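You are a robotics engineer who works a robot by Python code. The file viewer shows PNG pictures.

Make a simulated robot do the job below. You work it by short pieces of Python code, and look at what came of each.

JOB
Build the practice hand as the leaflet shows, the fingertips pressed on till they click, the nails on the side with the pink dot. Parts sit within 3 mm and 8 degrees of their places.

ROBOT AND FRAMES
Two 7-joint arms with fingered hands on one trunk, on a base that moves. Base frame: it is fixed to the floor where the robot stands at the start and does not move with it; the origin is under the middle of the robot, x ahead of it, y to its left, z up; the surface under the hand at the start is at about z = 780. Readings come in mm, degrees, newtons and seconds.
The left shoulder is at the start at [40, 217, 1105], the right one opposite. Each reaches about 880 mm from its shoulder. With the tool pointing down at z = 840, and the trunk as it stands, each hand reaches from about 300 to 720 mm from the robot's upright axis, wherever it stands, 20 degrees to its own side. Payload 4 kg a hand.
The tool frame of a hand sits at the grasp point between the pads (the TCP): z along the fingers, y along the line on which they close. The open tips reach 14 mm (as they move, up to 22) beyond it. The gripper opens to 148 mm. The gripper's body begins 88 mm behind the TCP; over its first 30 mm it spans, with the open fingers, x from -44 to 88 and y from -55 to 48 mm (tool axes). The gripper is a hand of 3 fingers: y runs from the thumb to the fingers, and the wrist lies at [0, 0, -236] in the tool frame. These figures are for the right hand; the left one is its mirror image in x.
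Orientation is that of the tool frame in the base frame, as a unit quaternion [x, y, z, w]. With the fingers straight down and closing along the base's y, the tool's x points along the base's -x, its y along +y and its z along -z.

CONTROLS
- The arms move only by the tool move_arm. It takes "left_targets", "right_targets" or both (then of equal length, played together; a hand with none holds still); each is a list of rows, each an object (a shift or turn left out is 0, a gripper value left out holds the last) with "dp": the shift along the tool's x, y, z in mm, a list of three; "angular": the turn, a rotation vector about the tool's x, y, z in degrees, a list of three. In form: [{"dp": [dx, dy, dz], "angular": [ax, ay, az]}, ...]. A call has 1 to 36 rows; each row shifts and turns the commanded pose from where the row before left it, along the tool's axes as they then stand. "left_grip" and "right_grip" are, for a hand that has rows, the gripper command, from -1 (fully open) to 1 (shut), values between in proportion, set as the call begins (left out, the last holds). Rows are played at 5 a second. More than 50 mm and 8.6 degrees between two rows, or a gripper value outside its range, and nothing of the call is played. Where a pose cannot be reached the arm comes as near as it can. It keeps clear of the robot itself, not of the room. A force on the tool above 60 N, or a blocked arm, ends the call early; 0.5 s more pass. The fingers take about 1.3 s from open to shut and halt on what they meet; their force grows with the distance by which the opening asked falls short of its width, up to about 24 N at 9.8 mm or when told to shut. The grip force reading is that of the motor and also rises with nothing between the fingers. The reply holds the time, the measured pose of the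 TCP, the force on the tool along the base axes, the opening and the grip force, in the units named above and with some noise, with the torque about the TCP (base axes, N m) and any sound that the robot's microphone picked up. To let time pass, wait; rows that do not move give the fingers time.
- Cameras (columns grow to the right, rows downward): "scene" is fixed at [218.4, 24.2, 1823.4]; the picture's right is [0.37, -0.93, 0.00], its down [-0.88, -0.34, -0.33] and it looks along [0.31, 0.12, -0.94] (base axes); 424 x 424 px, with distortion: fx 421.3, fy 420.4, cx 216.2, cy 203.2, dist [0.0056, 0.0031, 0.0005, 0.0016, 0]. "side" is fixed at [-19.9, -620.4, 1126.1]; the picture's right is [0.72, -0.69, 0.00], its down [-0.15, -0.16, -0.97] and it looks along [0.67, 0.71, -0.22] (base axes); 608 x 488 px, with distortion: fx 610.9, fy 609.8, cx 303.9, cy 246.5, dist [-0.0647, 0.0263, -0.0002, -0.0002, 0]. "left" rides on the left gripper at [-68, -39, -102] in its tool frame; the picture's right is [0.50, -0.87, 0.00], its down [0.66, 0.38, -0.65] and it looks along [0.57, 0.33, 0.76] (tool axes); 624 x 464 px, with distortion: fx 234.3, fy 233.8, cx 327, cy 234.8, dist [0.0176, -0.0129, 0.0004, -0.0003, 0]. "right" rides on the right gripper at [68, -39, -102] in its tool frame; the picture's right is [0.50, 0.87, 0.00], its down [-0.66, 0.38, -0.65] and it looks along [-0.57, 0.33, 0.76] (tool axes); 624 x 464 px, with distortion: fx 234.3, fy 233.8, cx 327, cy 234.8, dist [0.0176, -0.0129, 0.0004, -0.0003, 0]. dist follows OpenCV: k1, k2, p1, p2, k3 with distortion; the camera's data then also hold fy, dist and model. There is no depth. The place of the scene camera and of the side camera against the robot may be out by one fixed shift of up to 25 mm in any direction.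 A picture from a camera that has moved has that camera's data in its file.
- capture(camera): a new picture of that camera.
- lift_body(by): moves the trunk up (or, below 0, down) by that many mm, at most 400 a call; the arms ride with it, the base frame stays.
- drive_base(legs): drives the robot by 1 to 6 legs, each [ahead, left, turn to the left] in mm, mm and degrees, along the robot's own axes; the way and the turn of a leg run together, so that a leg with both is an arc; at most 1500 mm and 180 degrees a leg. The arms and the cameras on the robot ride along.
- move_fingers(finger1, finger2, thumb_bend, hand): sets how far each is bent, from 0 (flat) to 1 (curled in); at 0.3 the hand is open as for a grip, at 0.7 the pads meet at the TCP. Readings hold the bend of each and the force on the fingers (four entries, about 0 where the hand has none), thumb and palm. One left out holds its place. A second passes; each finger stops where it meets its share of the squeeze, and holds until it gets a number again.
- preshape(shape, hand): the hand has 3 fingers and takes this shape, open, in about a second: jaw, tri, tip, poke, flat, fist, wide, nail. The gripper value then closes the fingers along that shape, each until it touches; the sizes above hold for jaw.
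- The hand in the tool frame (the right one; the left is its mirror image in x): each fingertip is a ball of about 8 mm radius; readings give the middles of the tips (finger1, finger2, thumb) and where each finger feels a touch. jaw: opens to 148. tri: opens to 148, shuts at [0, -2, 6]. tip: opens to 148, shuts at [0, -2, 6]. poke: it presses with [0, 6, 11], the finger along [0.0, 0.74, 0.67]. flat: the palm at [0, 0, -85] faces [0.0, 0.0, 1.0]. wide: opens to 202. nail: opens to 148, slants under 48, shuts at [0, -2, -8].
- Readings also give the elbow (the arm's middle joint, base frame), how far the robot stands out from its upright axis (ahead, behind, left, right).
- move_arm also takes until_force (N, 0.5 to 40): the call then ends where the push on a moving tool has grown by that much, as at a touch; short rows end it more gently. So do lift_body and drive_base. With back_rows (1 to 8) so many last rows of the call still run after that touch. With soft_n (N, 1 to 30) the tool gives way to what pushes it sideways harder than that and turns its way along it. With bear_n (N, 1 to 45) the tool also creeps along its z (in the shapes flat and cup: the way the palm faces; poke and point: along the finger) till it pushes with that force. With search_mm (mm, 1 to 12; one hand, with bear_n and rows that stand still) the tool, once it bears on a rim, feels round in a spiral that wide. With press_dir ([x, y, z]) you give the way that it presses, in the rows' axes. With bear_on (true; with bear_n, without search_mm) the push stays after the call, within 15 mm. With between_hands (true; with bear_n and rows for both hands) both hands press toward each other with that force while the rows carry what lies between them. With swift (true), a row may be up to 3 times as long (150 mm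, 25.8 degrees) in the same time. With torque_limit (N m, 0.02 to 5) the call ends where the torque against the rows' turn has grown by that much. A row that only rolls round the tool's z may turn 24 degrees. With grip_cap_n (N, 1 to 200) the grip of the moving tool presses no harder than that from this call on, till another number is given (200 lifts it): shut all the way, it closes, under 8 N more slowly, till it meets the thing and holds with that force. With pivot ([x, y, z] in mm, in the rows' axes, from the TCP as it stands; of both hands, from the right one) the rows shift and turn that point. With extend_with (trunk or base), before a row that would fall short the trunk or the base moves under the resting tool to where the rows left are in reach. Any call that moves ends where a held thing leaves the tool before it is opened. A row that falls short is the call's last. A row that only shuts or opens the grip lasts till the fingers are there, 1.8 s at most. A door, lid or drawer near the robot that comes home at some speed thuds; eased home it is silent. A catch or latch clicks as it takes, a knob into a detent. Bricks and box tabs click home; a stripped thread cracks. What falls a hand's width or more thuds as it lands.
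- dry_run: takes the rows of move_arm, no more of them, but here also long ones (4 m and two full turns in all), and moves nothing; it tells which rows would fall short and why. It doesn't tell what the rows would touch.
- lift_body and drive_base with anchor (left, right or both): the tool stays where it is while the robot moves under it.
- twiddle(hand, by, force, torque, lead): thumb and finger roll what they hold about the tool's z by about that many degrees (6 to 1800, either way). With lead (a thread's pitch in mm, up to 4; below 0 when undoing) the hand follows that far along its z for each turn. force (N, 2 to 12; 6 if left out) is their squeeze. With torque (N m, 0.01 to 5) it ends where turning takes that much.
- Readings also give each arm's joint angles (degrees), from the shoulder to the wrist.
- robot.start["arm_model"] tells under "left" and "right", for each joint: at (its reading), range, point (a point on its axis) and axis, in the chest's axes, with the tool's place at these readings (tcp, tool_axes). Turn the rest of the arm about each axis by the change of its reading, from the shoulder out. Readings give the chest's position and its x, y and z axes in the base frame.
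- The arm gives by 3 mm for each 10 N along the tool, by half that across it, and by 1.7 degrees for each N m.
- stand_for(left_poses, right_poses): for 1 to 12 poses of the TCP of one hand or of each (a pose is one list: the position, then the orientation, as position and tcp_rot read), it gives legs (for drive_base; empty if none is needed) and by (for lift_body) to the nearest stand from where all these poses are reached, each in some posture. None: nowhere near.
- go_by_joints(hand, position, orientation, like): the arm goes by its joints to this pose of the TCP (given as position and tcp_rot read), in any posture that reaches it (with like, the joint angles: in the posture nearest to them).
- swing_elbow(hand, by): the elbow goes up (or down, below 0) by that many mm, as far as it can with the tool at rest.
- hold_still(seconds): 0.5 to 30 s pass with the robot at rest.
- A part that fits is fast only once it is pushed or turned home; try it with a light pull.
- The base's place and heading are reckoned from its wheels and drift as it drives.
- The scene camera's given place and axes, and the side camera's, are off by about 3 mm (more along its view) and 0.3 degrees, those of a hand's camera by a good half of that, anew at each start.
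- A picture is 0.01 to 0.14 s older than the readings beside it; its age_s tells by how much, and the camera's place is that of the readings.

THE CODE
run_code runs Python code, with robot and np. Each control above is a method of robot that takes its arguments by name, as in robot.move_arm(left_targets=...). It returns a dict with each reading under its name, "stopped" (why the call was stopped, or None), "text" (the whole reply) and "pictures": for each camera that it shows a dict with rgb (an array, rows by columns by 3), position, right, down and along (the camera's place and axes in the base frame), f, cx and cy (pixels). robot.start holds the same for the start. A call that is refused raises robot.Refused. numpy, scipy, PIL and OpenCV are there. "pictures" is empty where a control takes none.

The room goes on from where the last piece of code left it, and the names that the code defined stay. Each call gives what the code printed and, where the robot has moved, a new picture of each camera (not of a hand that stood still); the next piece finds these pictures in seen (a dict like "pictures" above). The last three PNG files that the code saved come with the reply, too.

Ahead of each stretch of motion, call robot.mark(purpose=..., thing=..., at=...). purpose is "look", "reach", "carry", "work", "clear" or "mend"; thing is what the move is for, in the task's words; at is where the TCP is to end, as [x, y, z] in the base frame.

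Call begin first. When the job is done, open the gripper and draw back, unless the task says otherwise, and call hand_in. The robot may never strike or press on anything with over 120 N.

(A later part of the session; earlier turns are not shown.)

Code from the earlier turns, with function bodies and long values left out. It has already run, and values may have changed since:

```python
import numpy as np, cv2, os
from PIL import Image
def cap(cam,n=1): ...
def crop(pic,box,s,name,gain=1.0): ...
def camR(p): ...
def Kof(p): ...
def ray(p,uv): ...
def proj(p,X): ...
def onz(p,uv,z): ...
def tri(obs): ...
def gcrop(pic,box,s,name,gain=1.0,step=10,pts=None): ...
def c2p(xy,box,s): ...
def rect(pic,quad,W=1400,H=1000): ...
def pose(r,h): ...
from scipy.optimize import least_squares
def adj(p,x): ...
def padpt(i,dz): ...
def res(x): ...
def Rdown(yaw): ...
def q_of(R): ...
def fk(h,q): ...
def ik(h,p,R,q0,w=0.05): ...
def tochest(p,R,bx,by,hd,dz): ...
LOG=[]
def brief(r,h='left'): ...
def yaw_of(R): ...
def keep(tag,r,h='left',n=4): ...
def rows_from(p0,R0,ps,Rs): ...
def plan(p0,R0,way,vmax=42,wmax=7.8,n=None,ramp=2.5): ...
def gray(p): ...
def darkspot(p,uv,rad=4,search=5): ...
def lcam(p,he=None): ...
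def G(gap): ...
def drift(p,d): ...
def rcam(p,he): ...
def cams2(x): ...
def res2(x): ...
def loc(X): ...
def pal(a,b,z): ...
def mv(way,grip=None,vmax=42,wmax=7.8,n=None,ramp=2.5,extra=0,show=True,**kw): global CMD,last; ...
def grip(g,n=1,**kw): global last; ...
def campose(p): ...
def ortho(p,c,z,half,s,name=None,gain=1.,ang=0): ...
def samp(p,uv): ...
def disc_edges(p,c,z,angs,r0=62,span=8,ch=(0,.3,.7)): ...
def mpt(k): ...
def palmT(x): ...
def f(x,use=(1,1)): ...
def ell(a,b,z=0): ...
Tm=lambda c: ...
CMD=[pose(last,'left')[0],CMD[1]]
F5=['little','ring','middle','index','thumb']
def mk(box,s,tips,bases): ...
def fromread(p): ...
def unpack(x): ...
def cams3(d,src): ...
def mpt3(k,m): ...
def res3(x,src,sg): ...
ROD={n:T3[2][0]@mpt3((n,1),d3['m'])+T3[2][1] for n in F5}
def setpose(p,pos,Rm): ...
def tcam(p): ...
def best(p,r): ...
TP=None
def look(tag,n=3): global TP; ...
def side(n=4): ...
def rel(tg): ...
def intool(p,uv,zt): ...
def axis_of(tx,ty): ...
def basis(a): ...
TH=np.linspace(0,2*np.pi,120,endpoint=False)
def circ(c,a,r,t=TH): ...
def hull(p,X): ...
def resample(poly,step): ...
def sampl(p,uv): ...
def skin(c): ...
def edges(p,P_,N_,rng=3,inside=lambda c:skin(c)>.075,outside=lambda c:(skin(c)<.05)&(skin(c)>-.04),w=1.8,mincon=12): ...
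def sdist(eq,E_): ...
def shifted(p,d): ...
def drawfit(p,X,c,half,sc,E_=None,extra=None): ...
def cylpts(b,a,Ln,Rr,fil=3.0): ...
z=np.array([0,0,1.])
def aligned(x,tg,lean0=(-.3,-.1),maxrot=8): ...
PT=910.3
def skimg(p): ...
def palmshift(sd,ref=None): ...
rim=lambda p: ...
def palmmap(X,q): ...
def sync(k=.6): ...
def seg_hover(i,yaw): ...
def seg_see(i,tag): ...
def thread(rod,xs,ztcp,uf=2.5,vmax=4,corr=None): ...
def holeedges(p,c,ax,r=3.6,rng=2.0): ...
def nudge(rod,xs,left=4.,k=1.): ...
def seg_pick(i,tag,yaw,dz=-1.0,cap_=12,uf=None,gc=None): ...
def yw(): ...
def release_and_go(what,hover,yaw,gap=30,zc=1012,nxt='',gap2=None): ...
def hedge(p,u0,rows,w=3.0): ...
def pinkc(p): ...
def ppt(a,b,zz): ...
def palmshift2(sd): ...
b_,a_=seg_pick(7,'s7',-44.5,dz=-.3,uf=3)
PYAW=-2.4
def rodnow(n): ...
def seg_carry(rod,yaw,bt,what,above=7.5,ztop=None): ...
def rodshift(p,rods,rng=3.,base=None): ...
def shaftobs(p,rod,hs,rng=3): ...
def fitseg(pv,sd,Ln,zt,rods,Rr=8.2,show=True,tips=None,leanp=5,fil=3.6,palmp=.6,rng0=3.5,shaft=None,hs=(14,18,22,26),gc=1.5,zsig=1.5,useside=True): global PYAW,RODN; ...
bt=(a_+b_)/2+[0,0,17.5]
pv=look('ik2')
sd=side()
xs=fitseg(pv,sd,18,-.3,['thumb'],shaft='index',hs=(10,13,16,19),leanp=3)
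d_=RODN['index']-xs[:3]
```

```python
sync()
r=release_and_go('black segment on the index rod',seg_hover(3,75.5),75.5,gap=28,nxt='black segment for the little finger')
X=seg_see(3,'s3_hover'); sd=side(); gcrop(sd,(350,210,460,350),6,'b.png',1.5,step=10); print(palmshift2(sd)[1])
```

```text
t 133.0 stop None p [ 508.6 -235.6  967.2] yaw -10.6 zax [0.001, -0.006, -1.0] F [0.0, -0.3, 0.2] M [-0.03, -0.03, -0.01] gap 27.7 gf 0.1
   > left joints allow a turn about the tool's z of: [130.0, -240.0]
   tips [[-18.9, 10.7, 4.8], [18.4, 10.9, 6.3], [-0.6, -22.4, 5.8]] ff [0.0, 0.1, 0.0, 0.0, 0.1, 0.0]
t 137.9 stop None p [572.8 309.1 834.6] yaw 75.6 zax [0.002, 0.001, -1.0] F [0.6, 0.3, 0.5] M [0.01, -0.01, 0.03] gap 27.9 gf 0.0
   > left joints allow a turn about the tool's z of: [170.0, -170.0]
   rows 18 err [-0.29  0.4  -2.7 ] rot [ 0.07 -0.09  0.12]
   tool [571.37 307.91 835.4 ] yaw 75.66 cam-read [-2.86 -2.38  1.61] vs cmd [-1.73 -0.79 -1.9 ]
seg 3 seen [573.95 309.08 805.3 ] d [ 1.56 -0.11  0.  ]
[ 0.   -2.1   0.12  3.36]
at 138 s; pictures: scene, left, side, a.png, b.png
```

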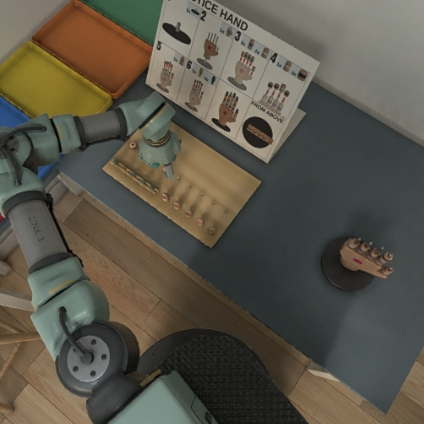

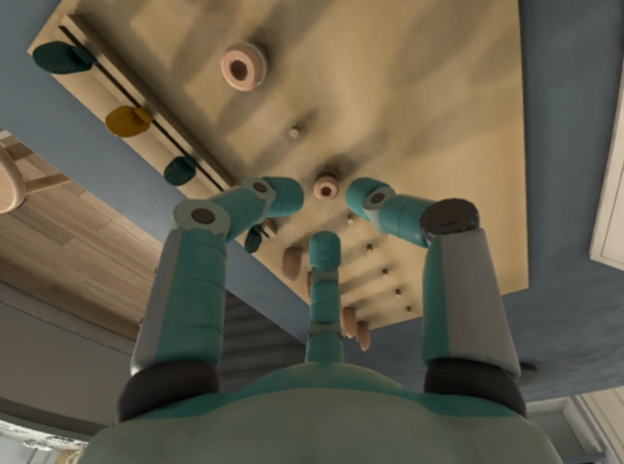

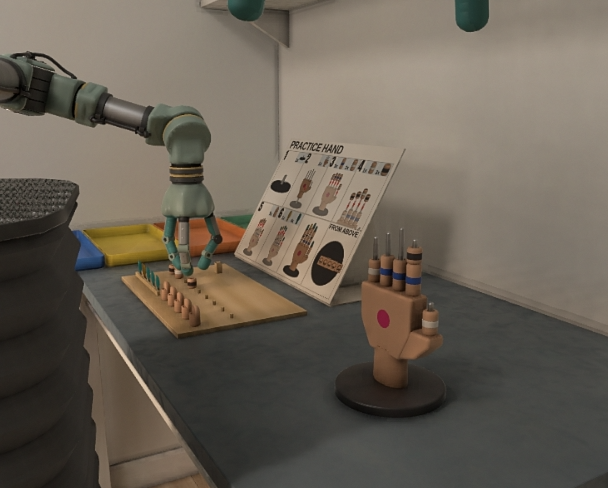

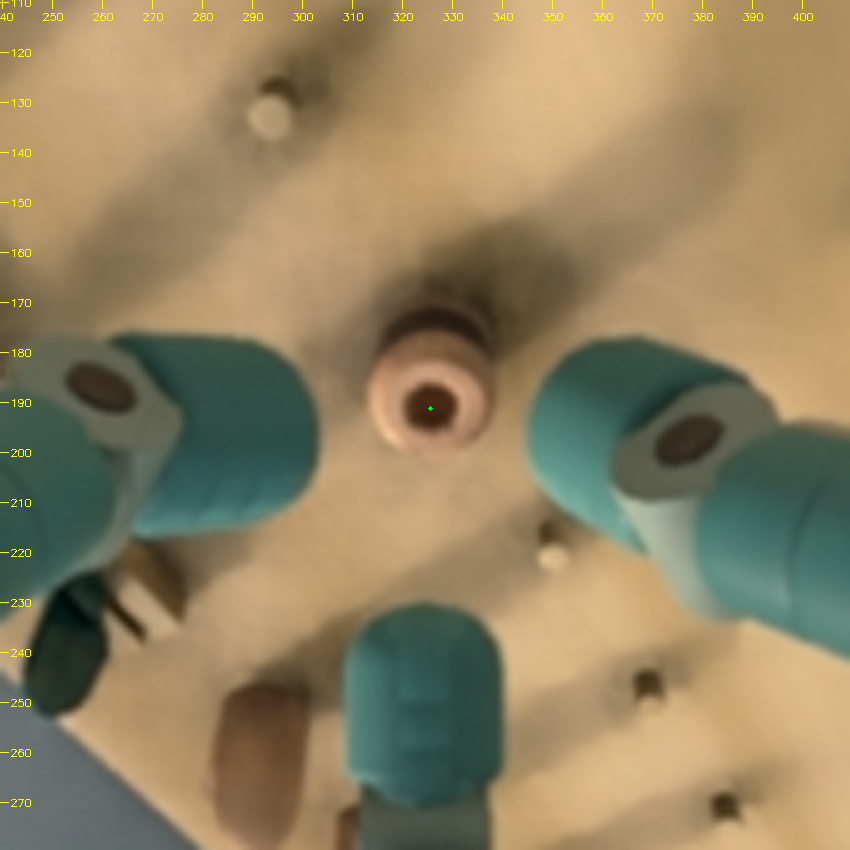

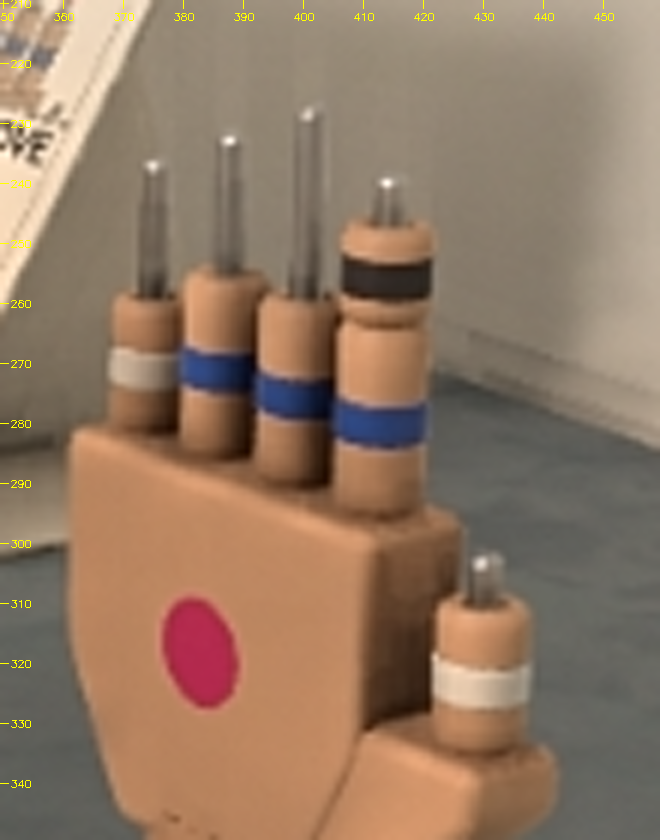

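```python
b_,a_=seg_pick(3,'s3',75.5,dz=-.1,uf=3); os.replace('a.png','c.png')
bt=(a_+b_)/2+[0,0,17.5]
r=seg_carry('little',160,bt,'black segment onto the little finger rod',above=7)
pv=look('lk1'); sd=side()
gcrop(pv,(220,110,420,280),5,'b.png',1.4,step=10,pts=proj(pv,np.array([rodnow(n) for n in F5])))
xs=fitseg(pv,sd,18,a_[2]-.8,[],shaft='little',hs=(10,13,16,19),leanp=2); print(RODN['little']-xs[:3])
```

```text
t 140.1 stop None p [578.1 306.2 806. ] yaw 75.6 zax [-0.002, -0.001, -1.0] F [0.9, 0.4, -0.5] M [0.01, 0.0, -0.01] gap 27.9 gf 0.1
   > left joints allow a turn about the tool's z of: [180.0, -160.0]
   rows 9 err [ 1.72 -3.19 -1.1 ] rot [-0.07  0.09  0.12]
   tool [576.41 306.77 806.2 ] yaw 75.67 cam-read [-3.37  1.14  0.4 ] vs cmd [ 0.03 -2.62 -0.9 ]
t 141.5 stop None p [578.  306.3 806. ] yaw 75.6 zax [0.002, 0.001, -1.0] F [-0.6, 0.9, 0.3] M [0.01, -0.01, -0.03] gap 10.1 gf 12.3
   > left joints allow a turn about the tool's z of: [180.0, -160.0]
   tips [[-12.7, 8.3, 6.4], [11.5, 3.9, 4.9], [0.6, -10.3, 5.2]] ff [12.1, 11.0, 0.1, 0.0, 10.4, 0.1]
   tool [576.34 306.82 806.19] yaw 75.66 cam-read [-3.33  1.04  0.38] vs cmd [-0.04 -2.57 -0.91]
top before [-1.64  2.34  0.89] after [-1.55  2.4   0.89]
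t 146.4 stop None p [ 521.1 -166.4  988.7] yaw 159.9 zax [0.002, -0.0, -1.0] F [0.5, 0.2, 0.1] M [-0.01, 0.01, 0.03] gap 9.6 gf 12.2
   > left joints allow a turn about the tool's z of: [300.0, -70.0]
   rows 17 err [-0.99  0.92 -0.1 ] rot [-0.02 -0.11 -0.15]
   tool [ 520.53 -166.38  988.89] yaw 159.85 cam-read [-1.13  0.04  0.39] vs cmd [-1.56  0.94  0.09]
bottom [ 517.7  -167.14  970.88] lean [ 1.07 -0.72] cam shift [ 0.56 -0.18  0.04] palm [ 0.04 -0.11 -2.  ] L,R,r [18.19  8.38  3.36] n 32 40 14 cost 6.3 top in tool [-2.59  1.81 -0.13]
tip res {} shaft res [0.2, -0.2] side [-0.03 -2.04  0.15  3.08]
[ 1.89 -1.94 -7.43]
at 146 s; pictures: scene, left, side, c.png, b.png, a.png
```

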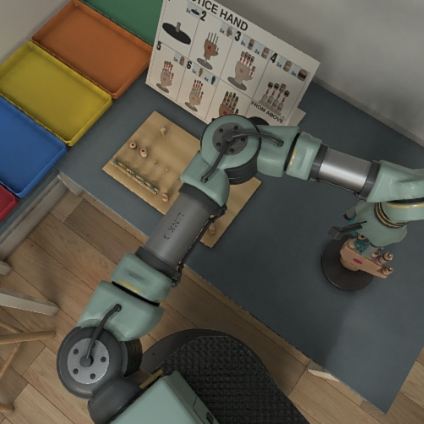

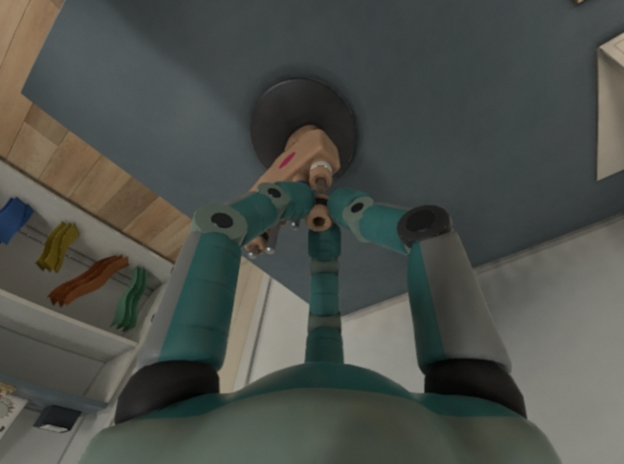

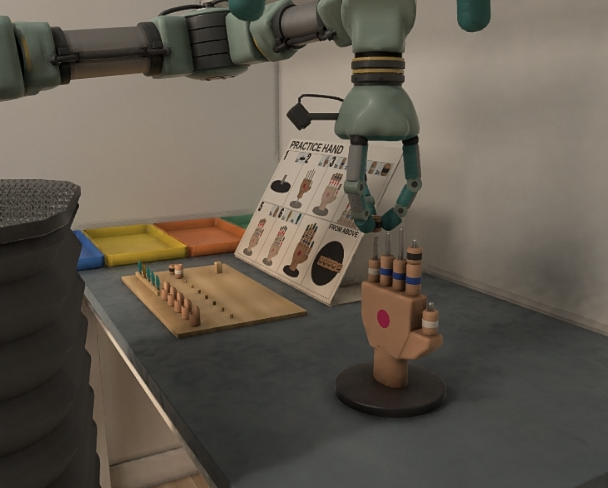

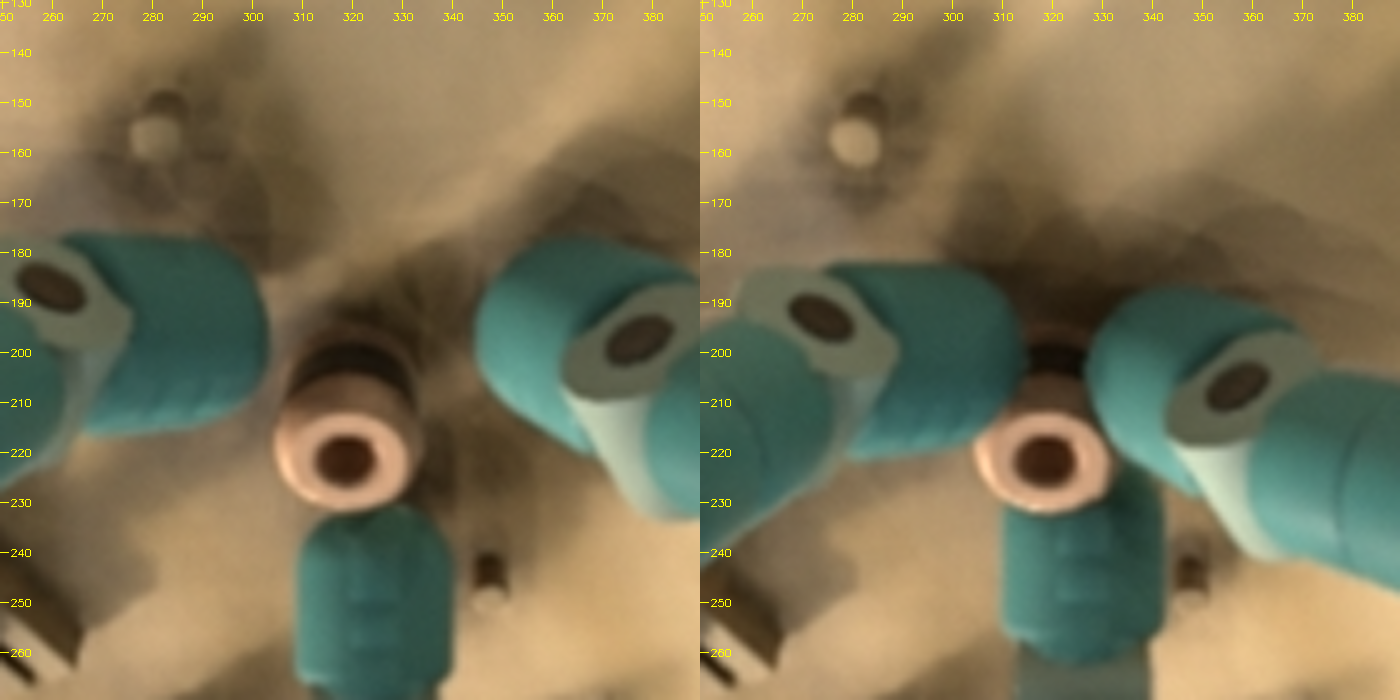

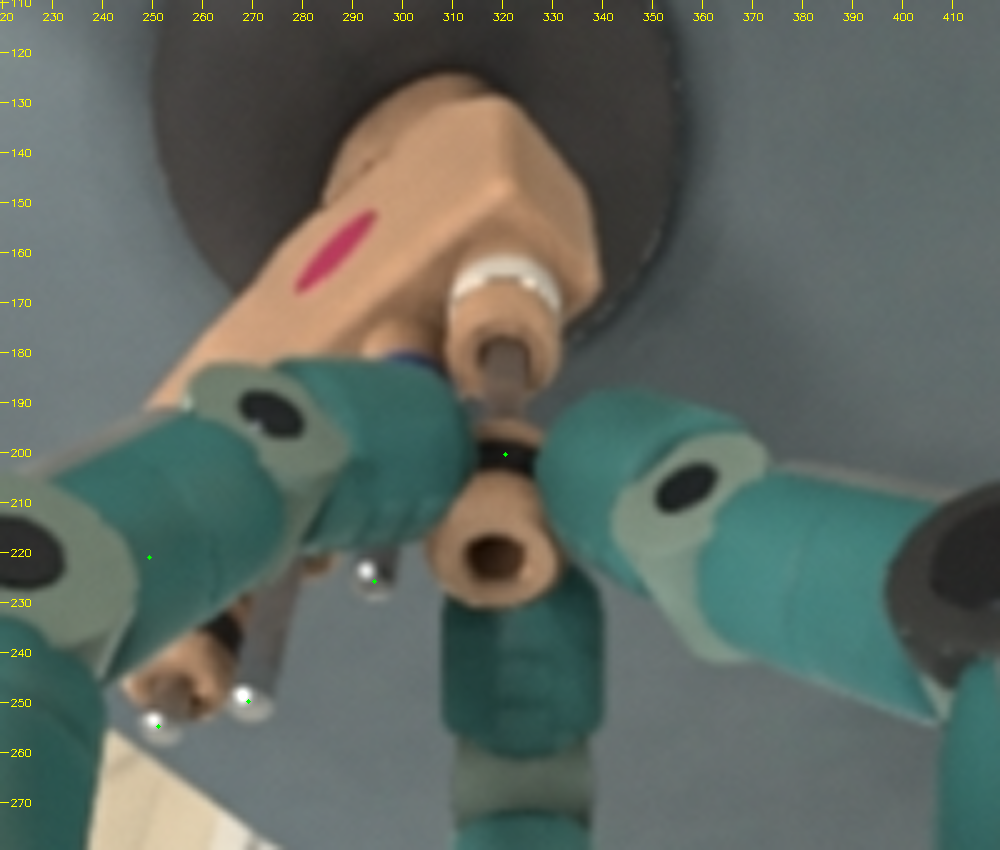

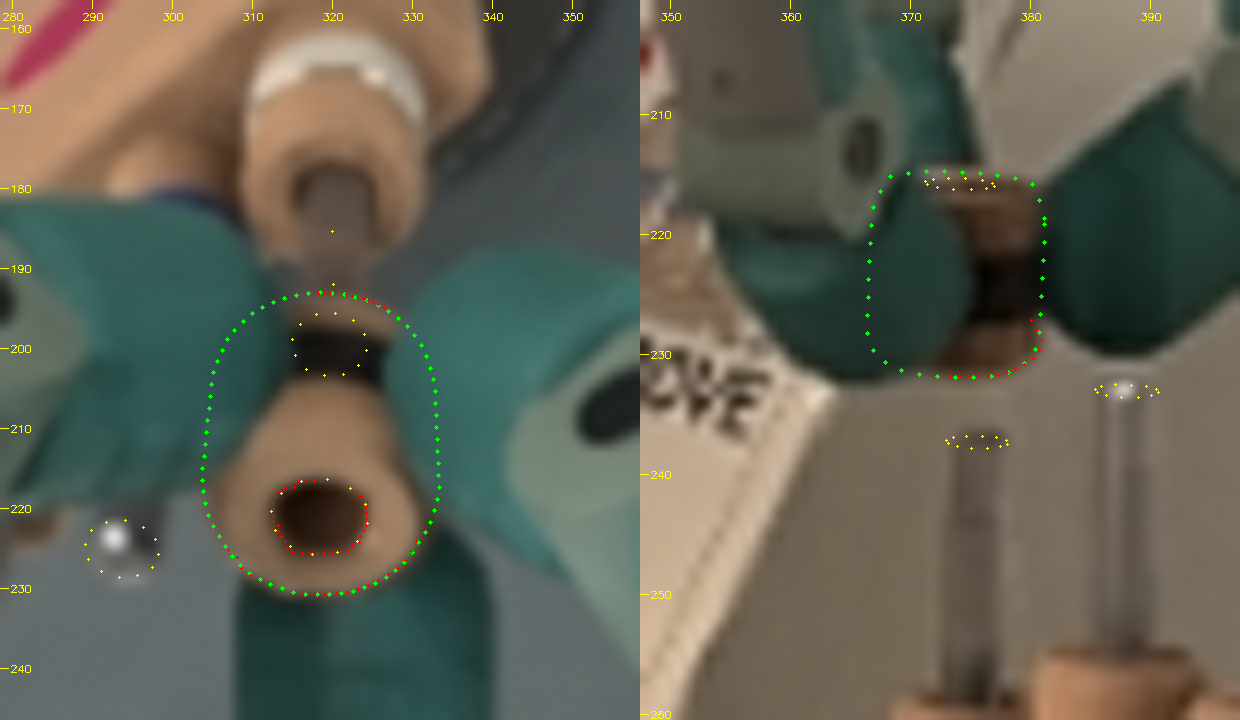

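```python
import inspect
robot.mark(purpose='carry',thing='black segment on the little finger',at=[522.2,-168.3,963.5])
nudge('little',xs,k=.9)
pv=look('lk2'); sd=side()
xs=fitseg(pv,sd,18,-.1,['ring','middle','index'],shaft='little',hs=(10,13,16,19),leanp=2)
print('rod-bottom',RODN['little']-xs[:3])
```

```text
t 147.4 stop None p [ 523.6 -168.   985. ] yaw 159.9 zax [0.002, -0.0, -1.0] F [0.5, -1.0, 0.3] M [0.01, 0.04, 0.02] gap 9.2 gf 12.2
   > left joints allow a turn about the tool's z of: [300.0, -70.0]
   rows 3 err [-0.2   1.07 -0.37] rot [-0.02 -0.11 -0.15]
   tool [ 523.28 -168.55  986.32] yaw 159.85 cam-read [-0.64 -1.1   2.65] vs cmd [-0.52  0.52  0.95]
bottom [ 520.01 -168.63  967.41] lean [ 1.1  -1.18] cam shift [ 0.32  0.26 -0.83] palm [ 0.45  0.19 -1.65] L,R,r [18.31  8.21  3.53] n 30 40 13 cost 26.8 top in tool [-2.8   1.79 -0.22]
tip res {'ring': [-1.2, 3.4], 'middle': [0.3, -1.0], 'index': [-0.3, -0.4]} shaft res [-0.0, -0.6] side [ 0.06 -1.99  0.1   3.6 ]
rod-bottom [-0.22 -0.13 -4.  ]
at 147 s; pictures: scene, left, side, a.png
```

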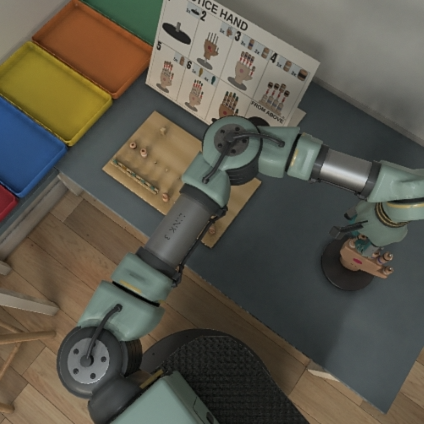

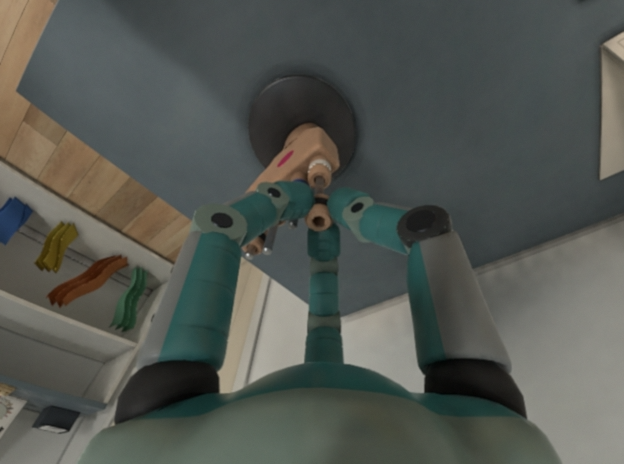

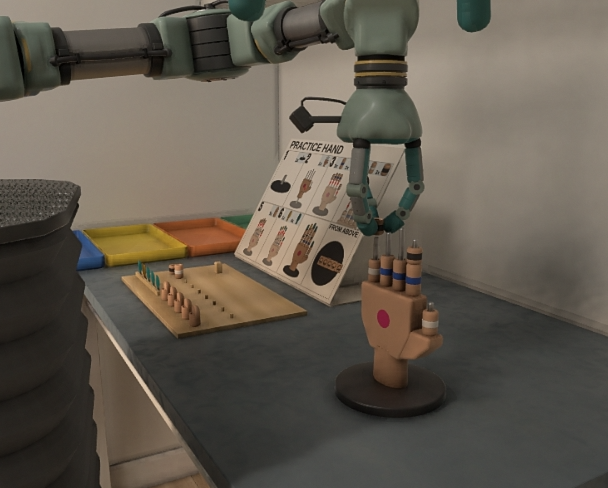

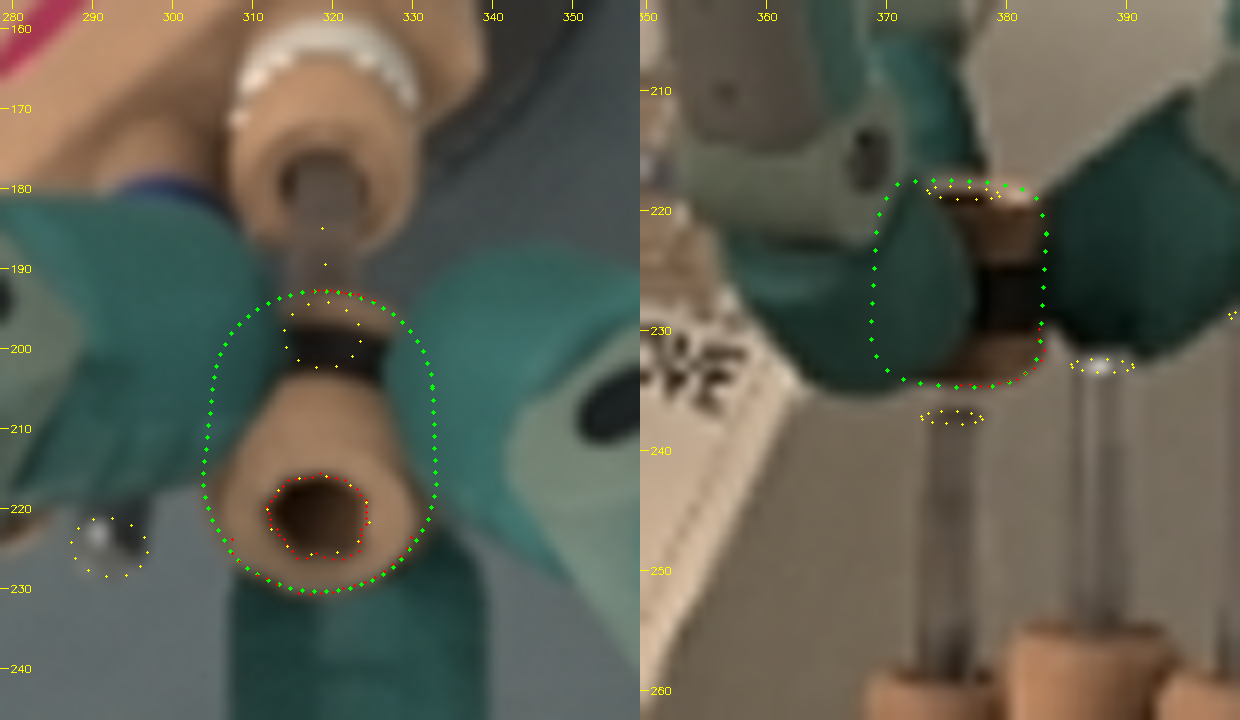

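```python
r=thread('little',xs,964.0)
```

```text
t 149.6 stop None p [ 522.7 -167.9  964.2] yaw 159.9 zax [0.002, -0.0, -1.0] F [0.3, -0.1, 0.2] M [0.01, 0.0, -0.02] gap 7.9 gf 11.7
   > left joints allow a turn about the tool's z of: [300.0, -70.0]
   rows 9 err [-0.88  1.3   0.32] rot [-0.02 -0.11 -0.15]
   tool [ 522.84 -167.86  964.35] yaw 159.86 cam-read [0.28 0.09 0.3 ] vs cmd [-0.74  1.34  0.47]
palm shift [ 2.    0.13 -0.25]
at 150 s; pictures: scene, left, side, a.png
```

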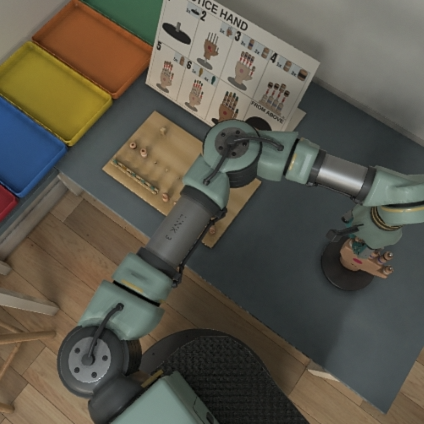

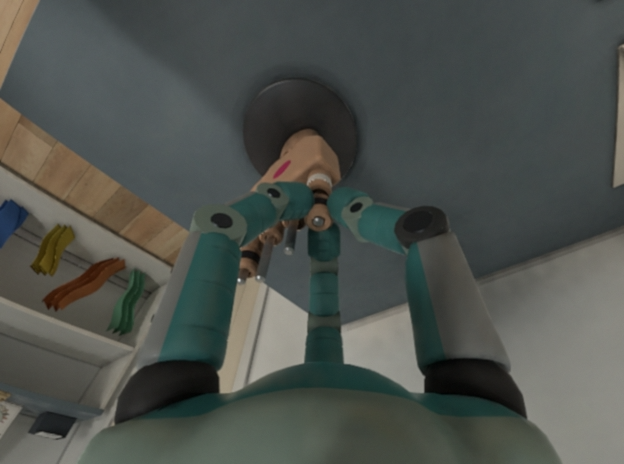

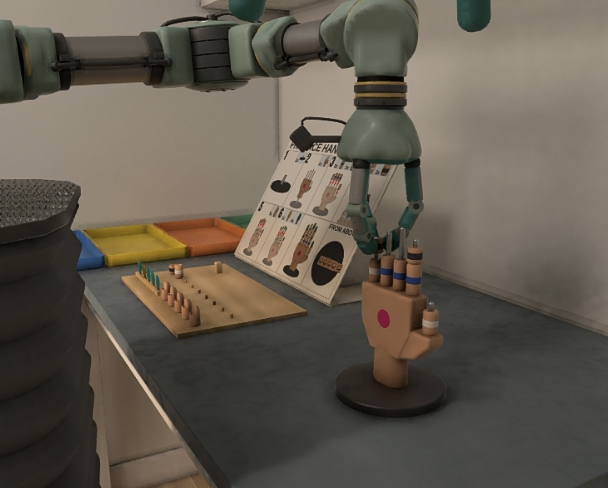

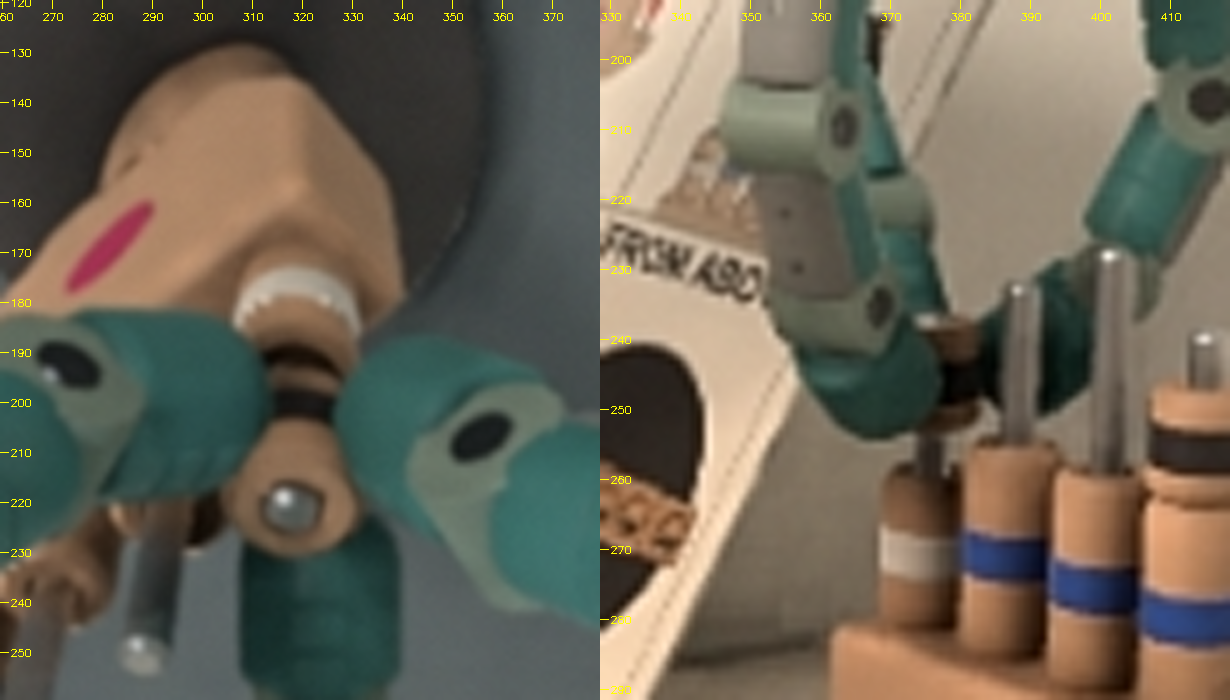

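```python
print([(r['time'],r['left_finger_gap']) for p,r in LOG[-22:]])
r=release_and_go('black segment on the little finger',seg_hover(0,165.5),165.5,gap=30,nxt='black segment for the ring finger')
X=seg_see(0,'s0_hover')
```

```text
[(96.0, 13.6), (97.3, 28.6), (102.3, 29.0), (104.6, 29.0), (106.0, 13.3), (111.5, 13.3), (112.5, 13.3), (114.9, 13.3), (116.1, 28.2), (120.6, 26.7), (122.9, 26.7), (124.4, 9.7), (128.6, 10.2), (129.3, 9.7), (131.8, 10.3), (133.0, 27.7), (137.9, 27.9), (140.1, 27.9), (141.5, 10.1), (146.4, 9.6), (147.4, 9.2), (149.6, 7.9)]
t 150.8 stop None p [ 522.3 -168.1  964.2] yaw 159.9 zax [0.002, -0.0, -1.0] F [0.3, 0.1, -0.1] M [-0.02, 0.03, 0.01] gap 29.7 gf 0.1
   > left joints allow a turn about the tool's z of: [300.0, -70.0]
   tips [[-21.3, 12.2, 6.0], [19.5, 11.7, 5.4], [0.1, -22.1, 5.7]] ff [0.1, 0.0, 0.0, 0.0, 0.0, 0.0]
t 155.9 stop None p [600.2 421.6 838.1] yaw 165.5 zax [0.001, -0.004, -1.0] F [-1.7, 0.4, -0.1] M [0.01, -0.01, -0.03] gap 29.7 gf 0.1
   > left joints allow a turn about the tool's z of: [240.0, -100.0]
   rows 19 err [-0.72  1.34  0.8 ] rot [-0.24 -0.08  0.02]
   tool [600.   421.73 838.23] yaw 165.50 cam-read [-0.4   0.26  0.26] vs cmd [-0.92  1.47  0.93]
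seg 0 seen [601.16 419.46 805.3 ] d [ 0.73 -0.1   0.  ]
at 156 s; pictures: scene, left, side, a.png
```

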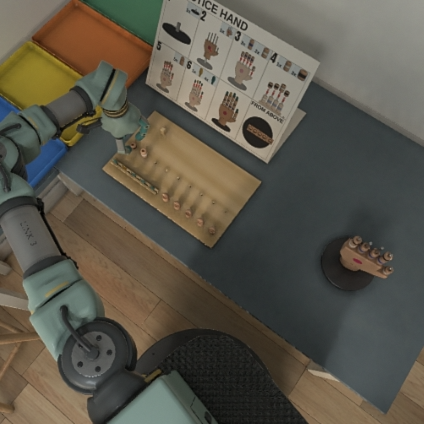

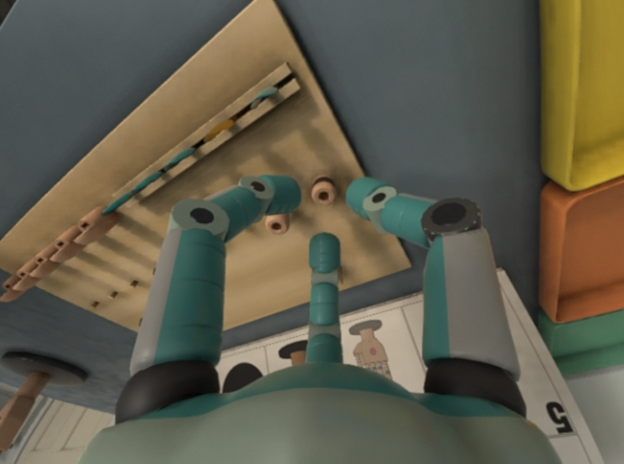

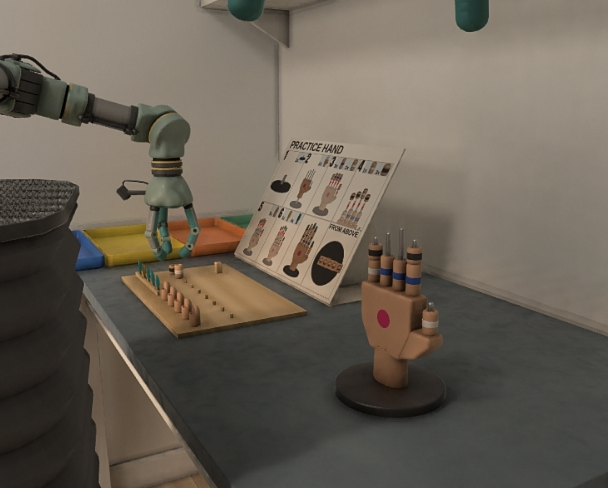

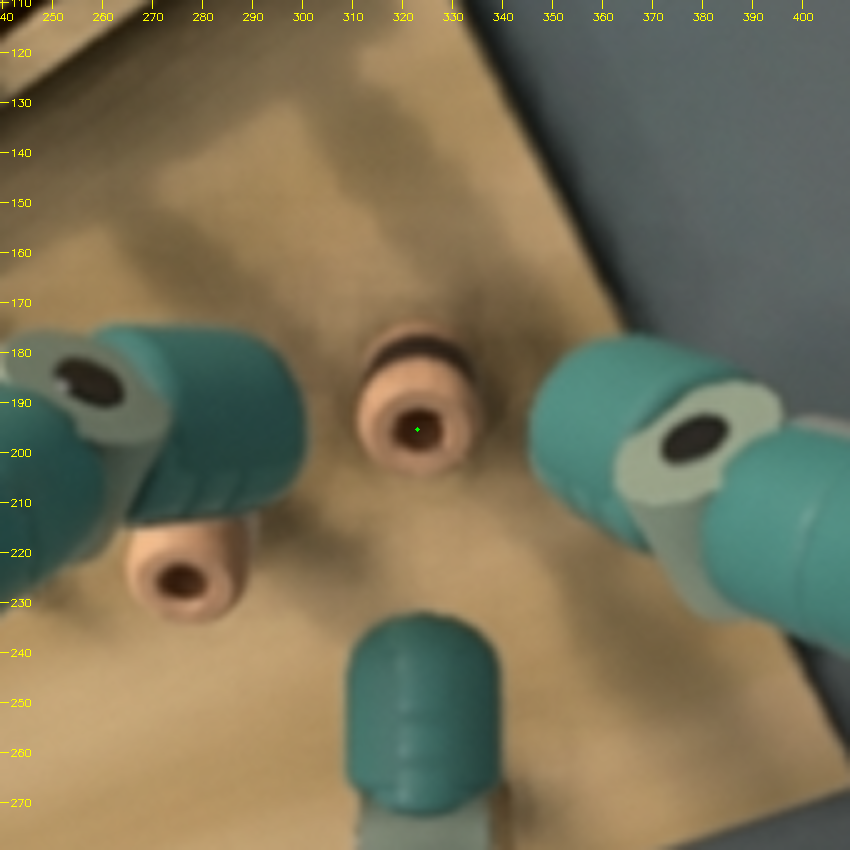

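```python
b_,a_=seg_pick(0,'s0',165.5,dz=0.2,uf=3)
```

```text
t 158.2 stop None p [602.7 417.6 803.4] yaw 165.5 zax [0.001, -0.004, -1.0] F [-0.2, 0.7, 0.4] M [0.0, -0.02, -0.02] gap 29.7 gf 0.1
   > left joints allow a turn about the tool's z of: [240.0, -100.0]
   rows 9 err [ 0.12 -1.09 -1.17] rot [-0.24 -0.08  0.02]
   tool [602.93 417.91 804.04] yaw 165.49 cam-read [0.46 0.61 1.28] vs cmd [ 0.35 -0.79 -0.53]
t 159.6 stop None p [603.  418.1 803.7] yaw 165.5 zax [0.001, -0.004, -1.0] F [-0.9, -0.2, 0.0] M [-0.03, 0.0, 0.03] gap 10.2 gf 8.3
   > left joints allow a turn about the tool's z of: [240.0, -100.0]
   tips [[-12.3, 7.6, 6.9], [11.1, 5.6, 5.7], [0.8, -13.0, 6.2]] ff [8.9, 6.5, 0.1, 0.0, 8.2, 0.0]
   tool [603.21 418.41 804.35] yaw 165.49 cam-read [0.42 0.63 1.3 ] vs cmd [ 0.63 -0.28 -0.22]
top before [-2.63 -1.47 -0.95] after [-1.9   0.16 -0.95]
at 160 s; pictures: scene, left, side, a.png
```

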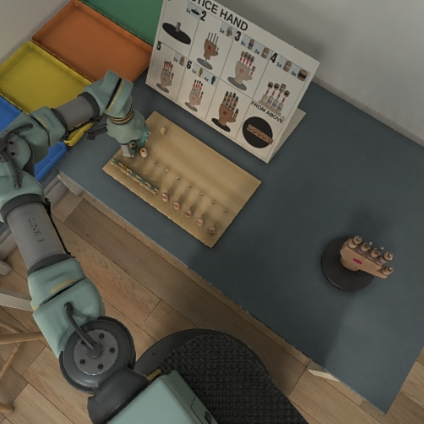

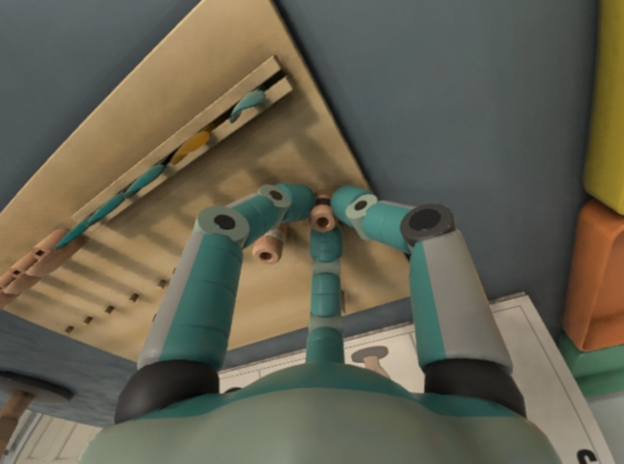

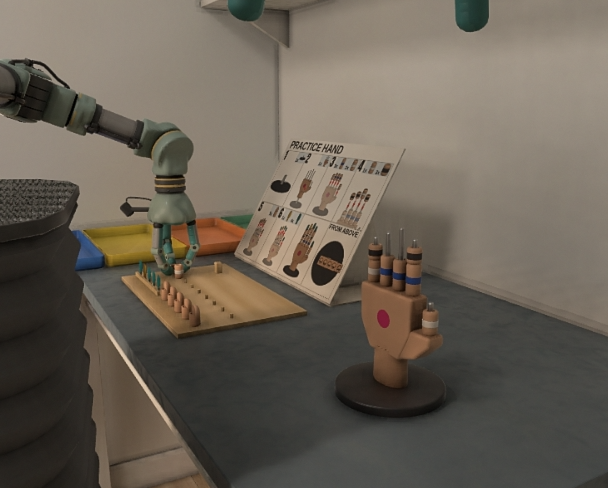

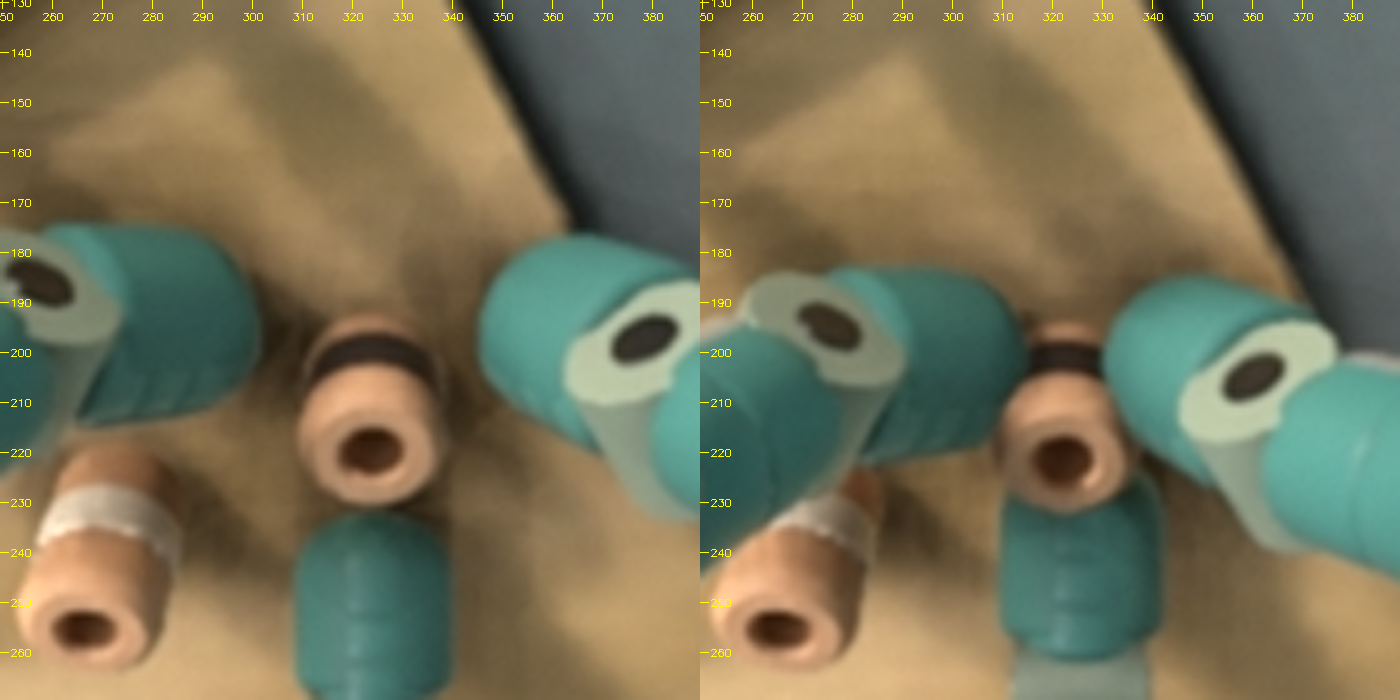

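```python
bt=(a_+b_)/2+[0,0,18]; bt[1]=.3; bt[0]=-1.6
r=seg_carry('ring',162,bt,'black segment on the ring finger',above=7.5)
pv=look('rk1'); sd=side()
xs=fitseg(pv,sd,18,-.95,['middle','index'],shaft=None,leanp=2)
print('rod-bottom',RODN['ring']-xs[:3])
```

```text
t 164.8 stop None p [ 517.5 -190.1  997.4] yaw 162.3 zax [0.008, -0.003, -1.0] F [0.2, -0.6, 0.5] M [0.01, 0.02, -0.01] gap 11.9 gf 8.3
   > left joints allow a turn about the tool's z of: [300.0, -70.0]
   rows 19 err [0.5  0.69 0.51] rot [-0.18 -0.43  0.28]
   tool [ 517.46 -190.76  997.18] yaw 162.31 cam-read [-0.08 -1.31 -0.45] vs cmd [0.46 0.03 0.29]
bottom [ 516.3  -190.23  979.94] lean [-1.55  0.5 ] cam shift [-0.17  0.1  -0.38] palm [ 0.19  0.01 -2.01] L,R,r [17.86  8.46  3.42] n 25 40 6 cost 8.5 top in tool [-1.58 -0.1  -1.  ]
tip res {'middle': [-0.1, 0.3], 'index': [0.1, -0.5]} shaft res [] side [-0.01 -2.08  0.15  2.98]
rod-bottom [-0.72 -0.34 -7.58]
at 165 s; pictures: scene, left, side, a.png
```

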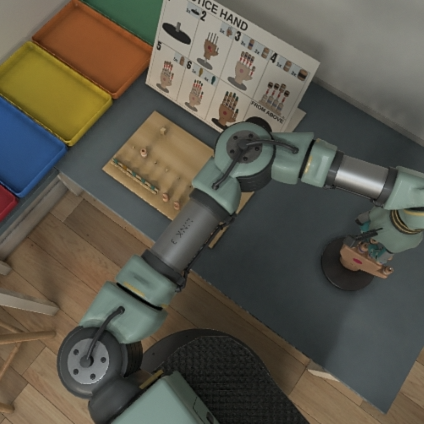

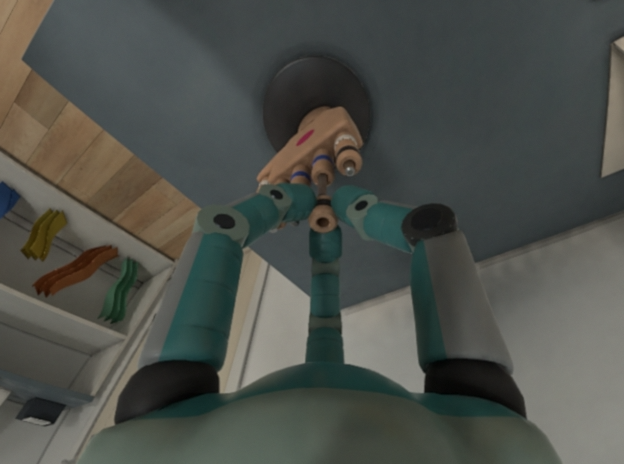

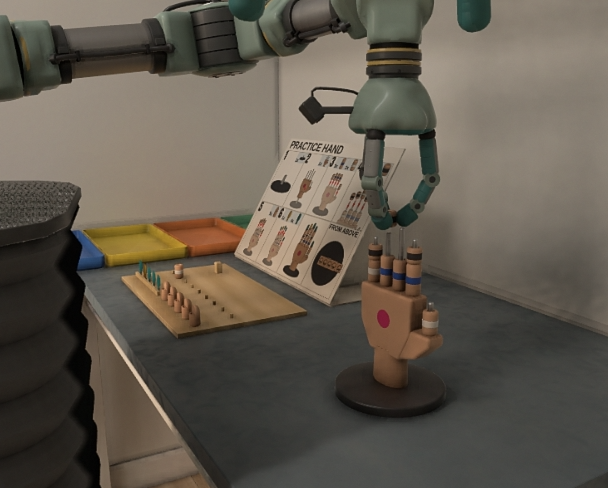

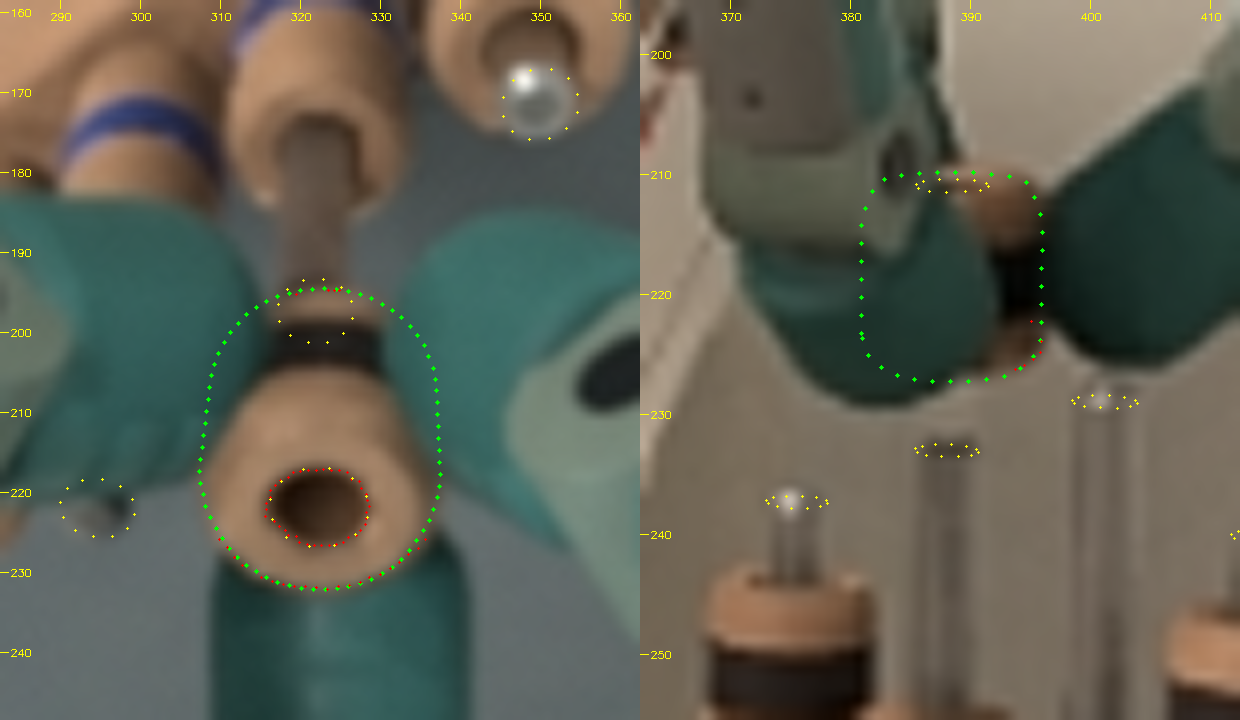

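```python
xs=fitseg(pv,sd,18,-.95,['little'],shaft='ring',hs=(8,11,14,17),leanp=2,show=False)
print('rod-bottom',RODN['ring']-xs[:3])
nudge('ring',xs,left=3.5,k=.9)
pv=look('rk2'); sd=side()
xs=fitseg(pv,sd,18,-.95,['little'],shaft='ring',hs=(11,14,17,20),leanp=2)
print('rod-bottom',RODN['ring']-xs[:3])
```

```text
bottom [ 516.34 -190.21  980.13] lean [-1.25  0.62] cam shift [-0.04  0.17 -0.16] palm [ 0.1  -0.07 -2.02] L,R,r [17.88  8.47  3.42] n 25 40 8 cost 10.0 top in tool [-1.57 -0.1  -0.99]
tip res {'little': [0.0, 0.0]} shaft res [0.5, -0.5] side [-0.01 -2.08  0.15  2.98]
rod-bottom [-0.84 -0.44 -7.78]
t 165.8 stop None p [ 515.4 -189.9  993.1] yaw 162.3 zax [0.008, -0.001, -1.0] F [-0.8, 0.0, 0.8] M [-0.02, -0.02, 0.02] gap 11.5 gf 8.6
   > left joints allow a turn about the tool's z of: [300.0, -70.0]
   rows 3 err [-0.85  1.29  0.49] rot [-0.07 -0.45  0.28]
   tool [ 515.01 -190.9   993.94] yaw 162.27 cam-read [-0.78 -1.99  1.67] vs cmd [-1.24  0.29  1.33]
bottom [ 514.68 -190.07  976.45] lean [-1.13  0.73] cam shift [ 0.57  0.53 -0.31] palm [-0.11 -0.24 -2.11] L,R,r [17.94  8.5   3.39] n 26 40 8 cost 9.5 top in tool [-1.34 -0.12 -0.77]
tip res {'little': [-0.1, -0.0]} shaft res [0.9, -0.2, -0.4] side [-0.01 -2.12  0.13  3.14]
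rod-bottom [ 0.61 -0.75 -4.07]
at 166 s; pictures: scene, left, side, a.png
```

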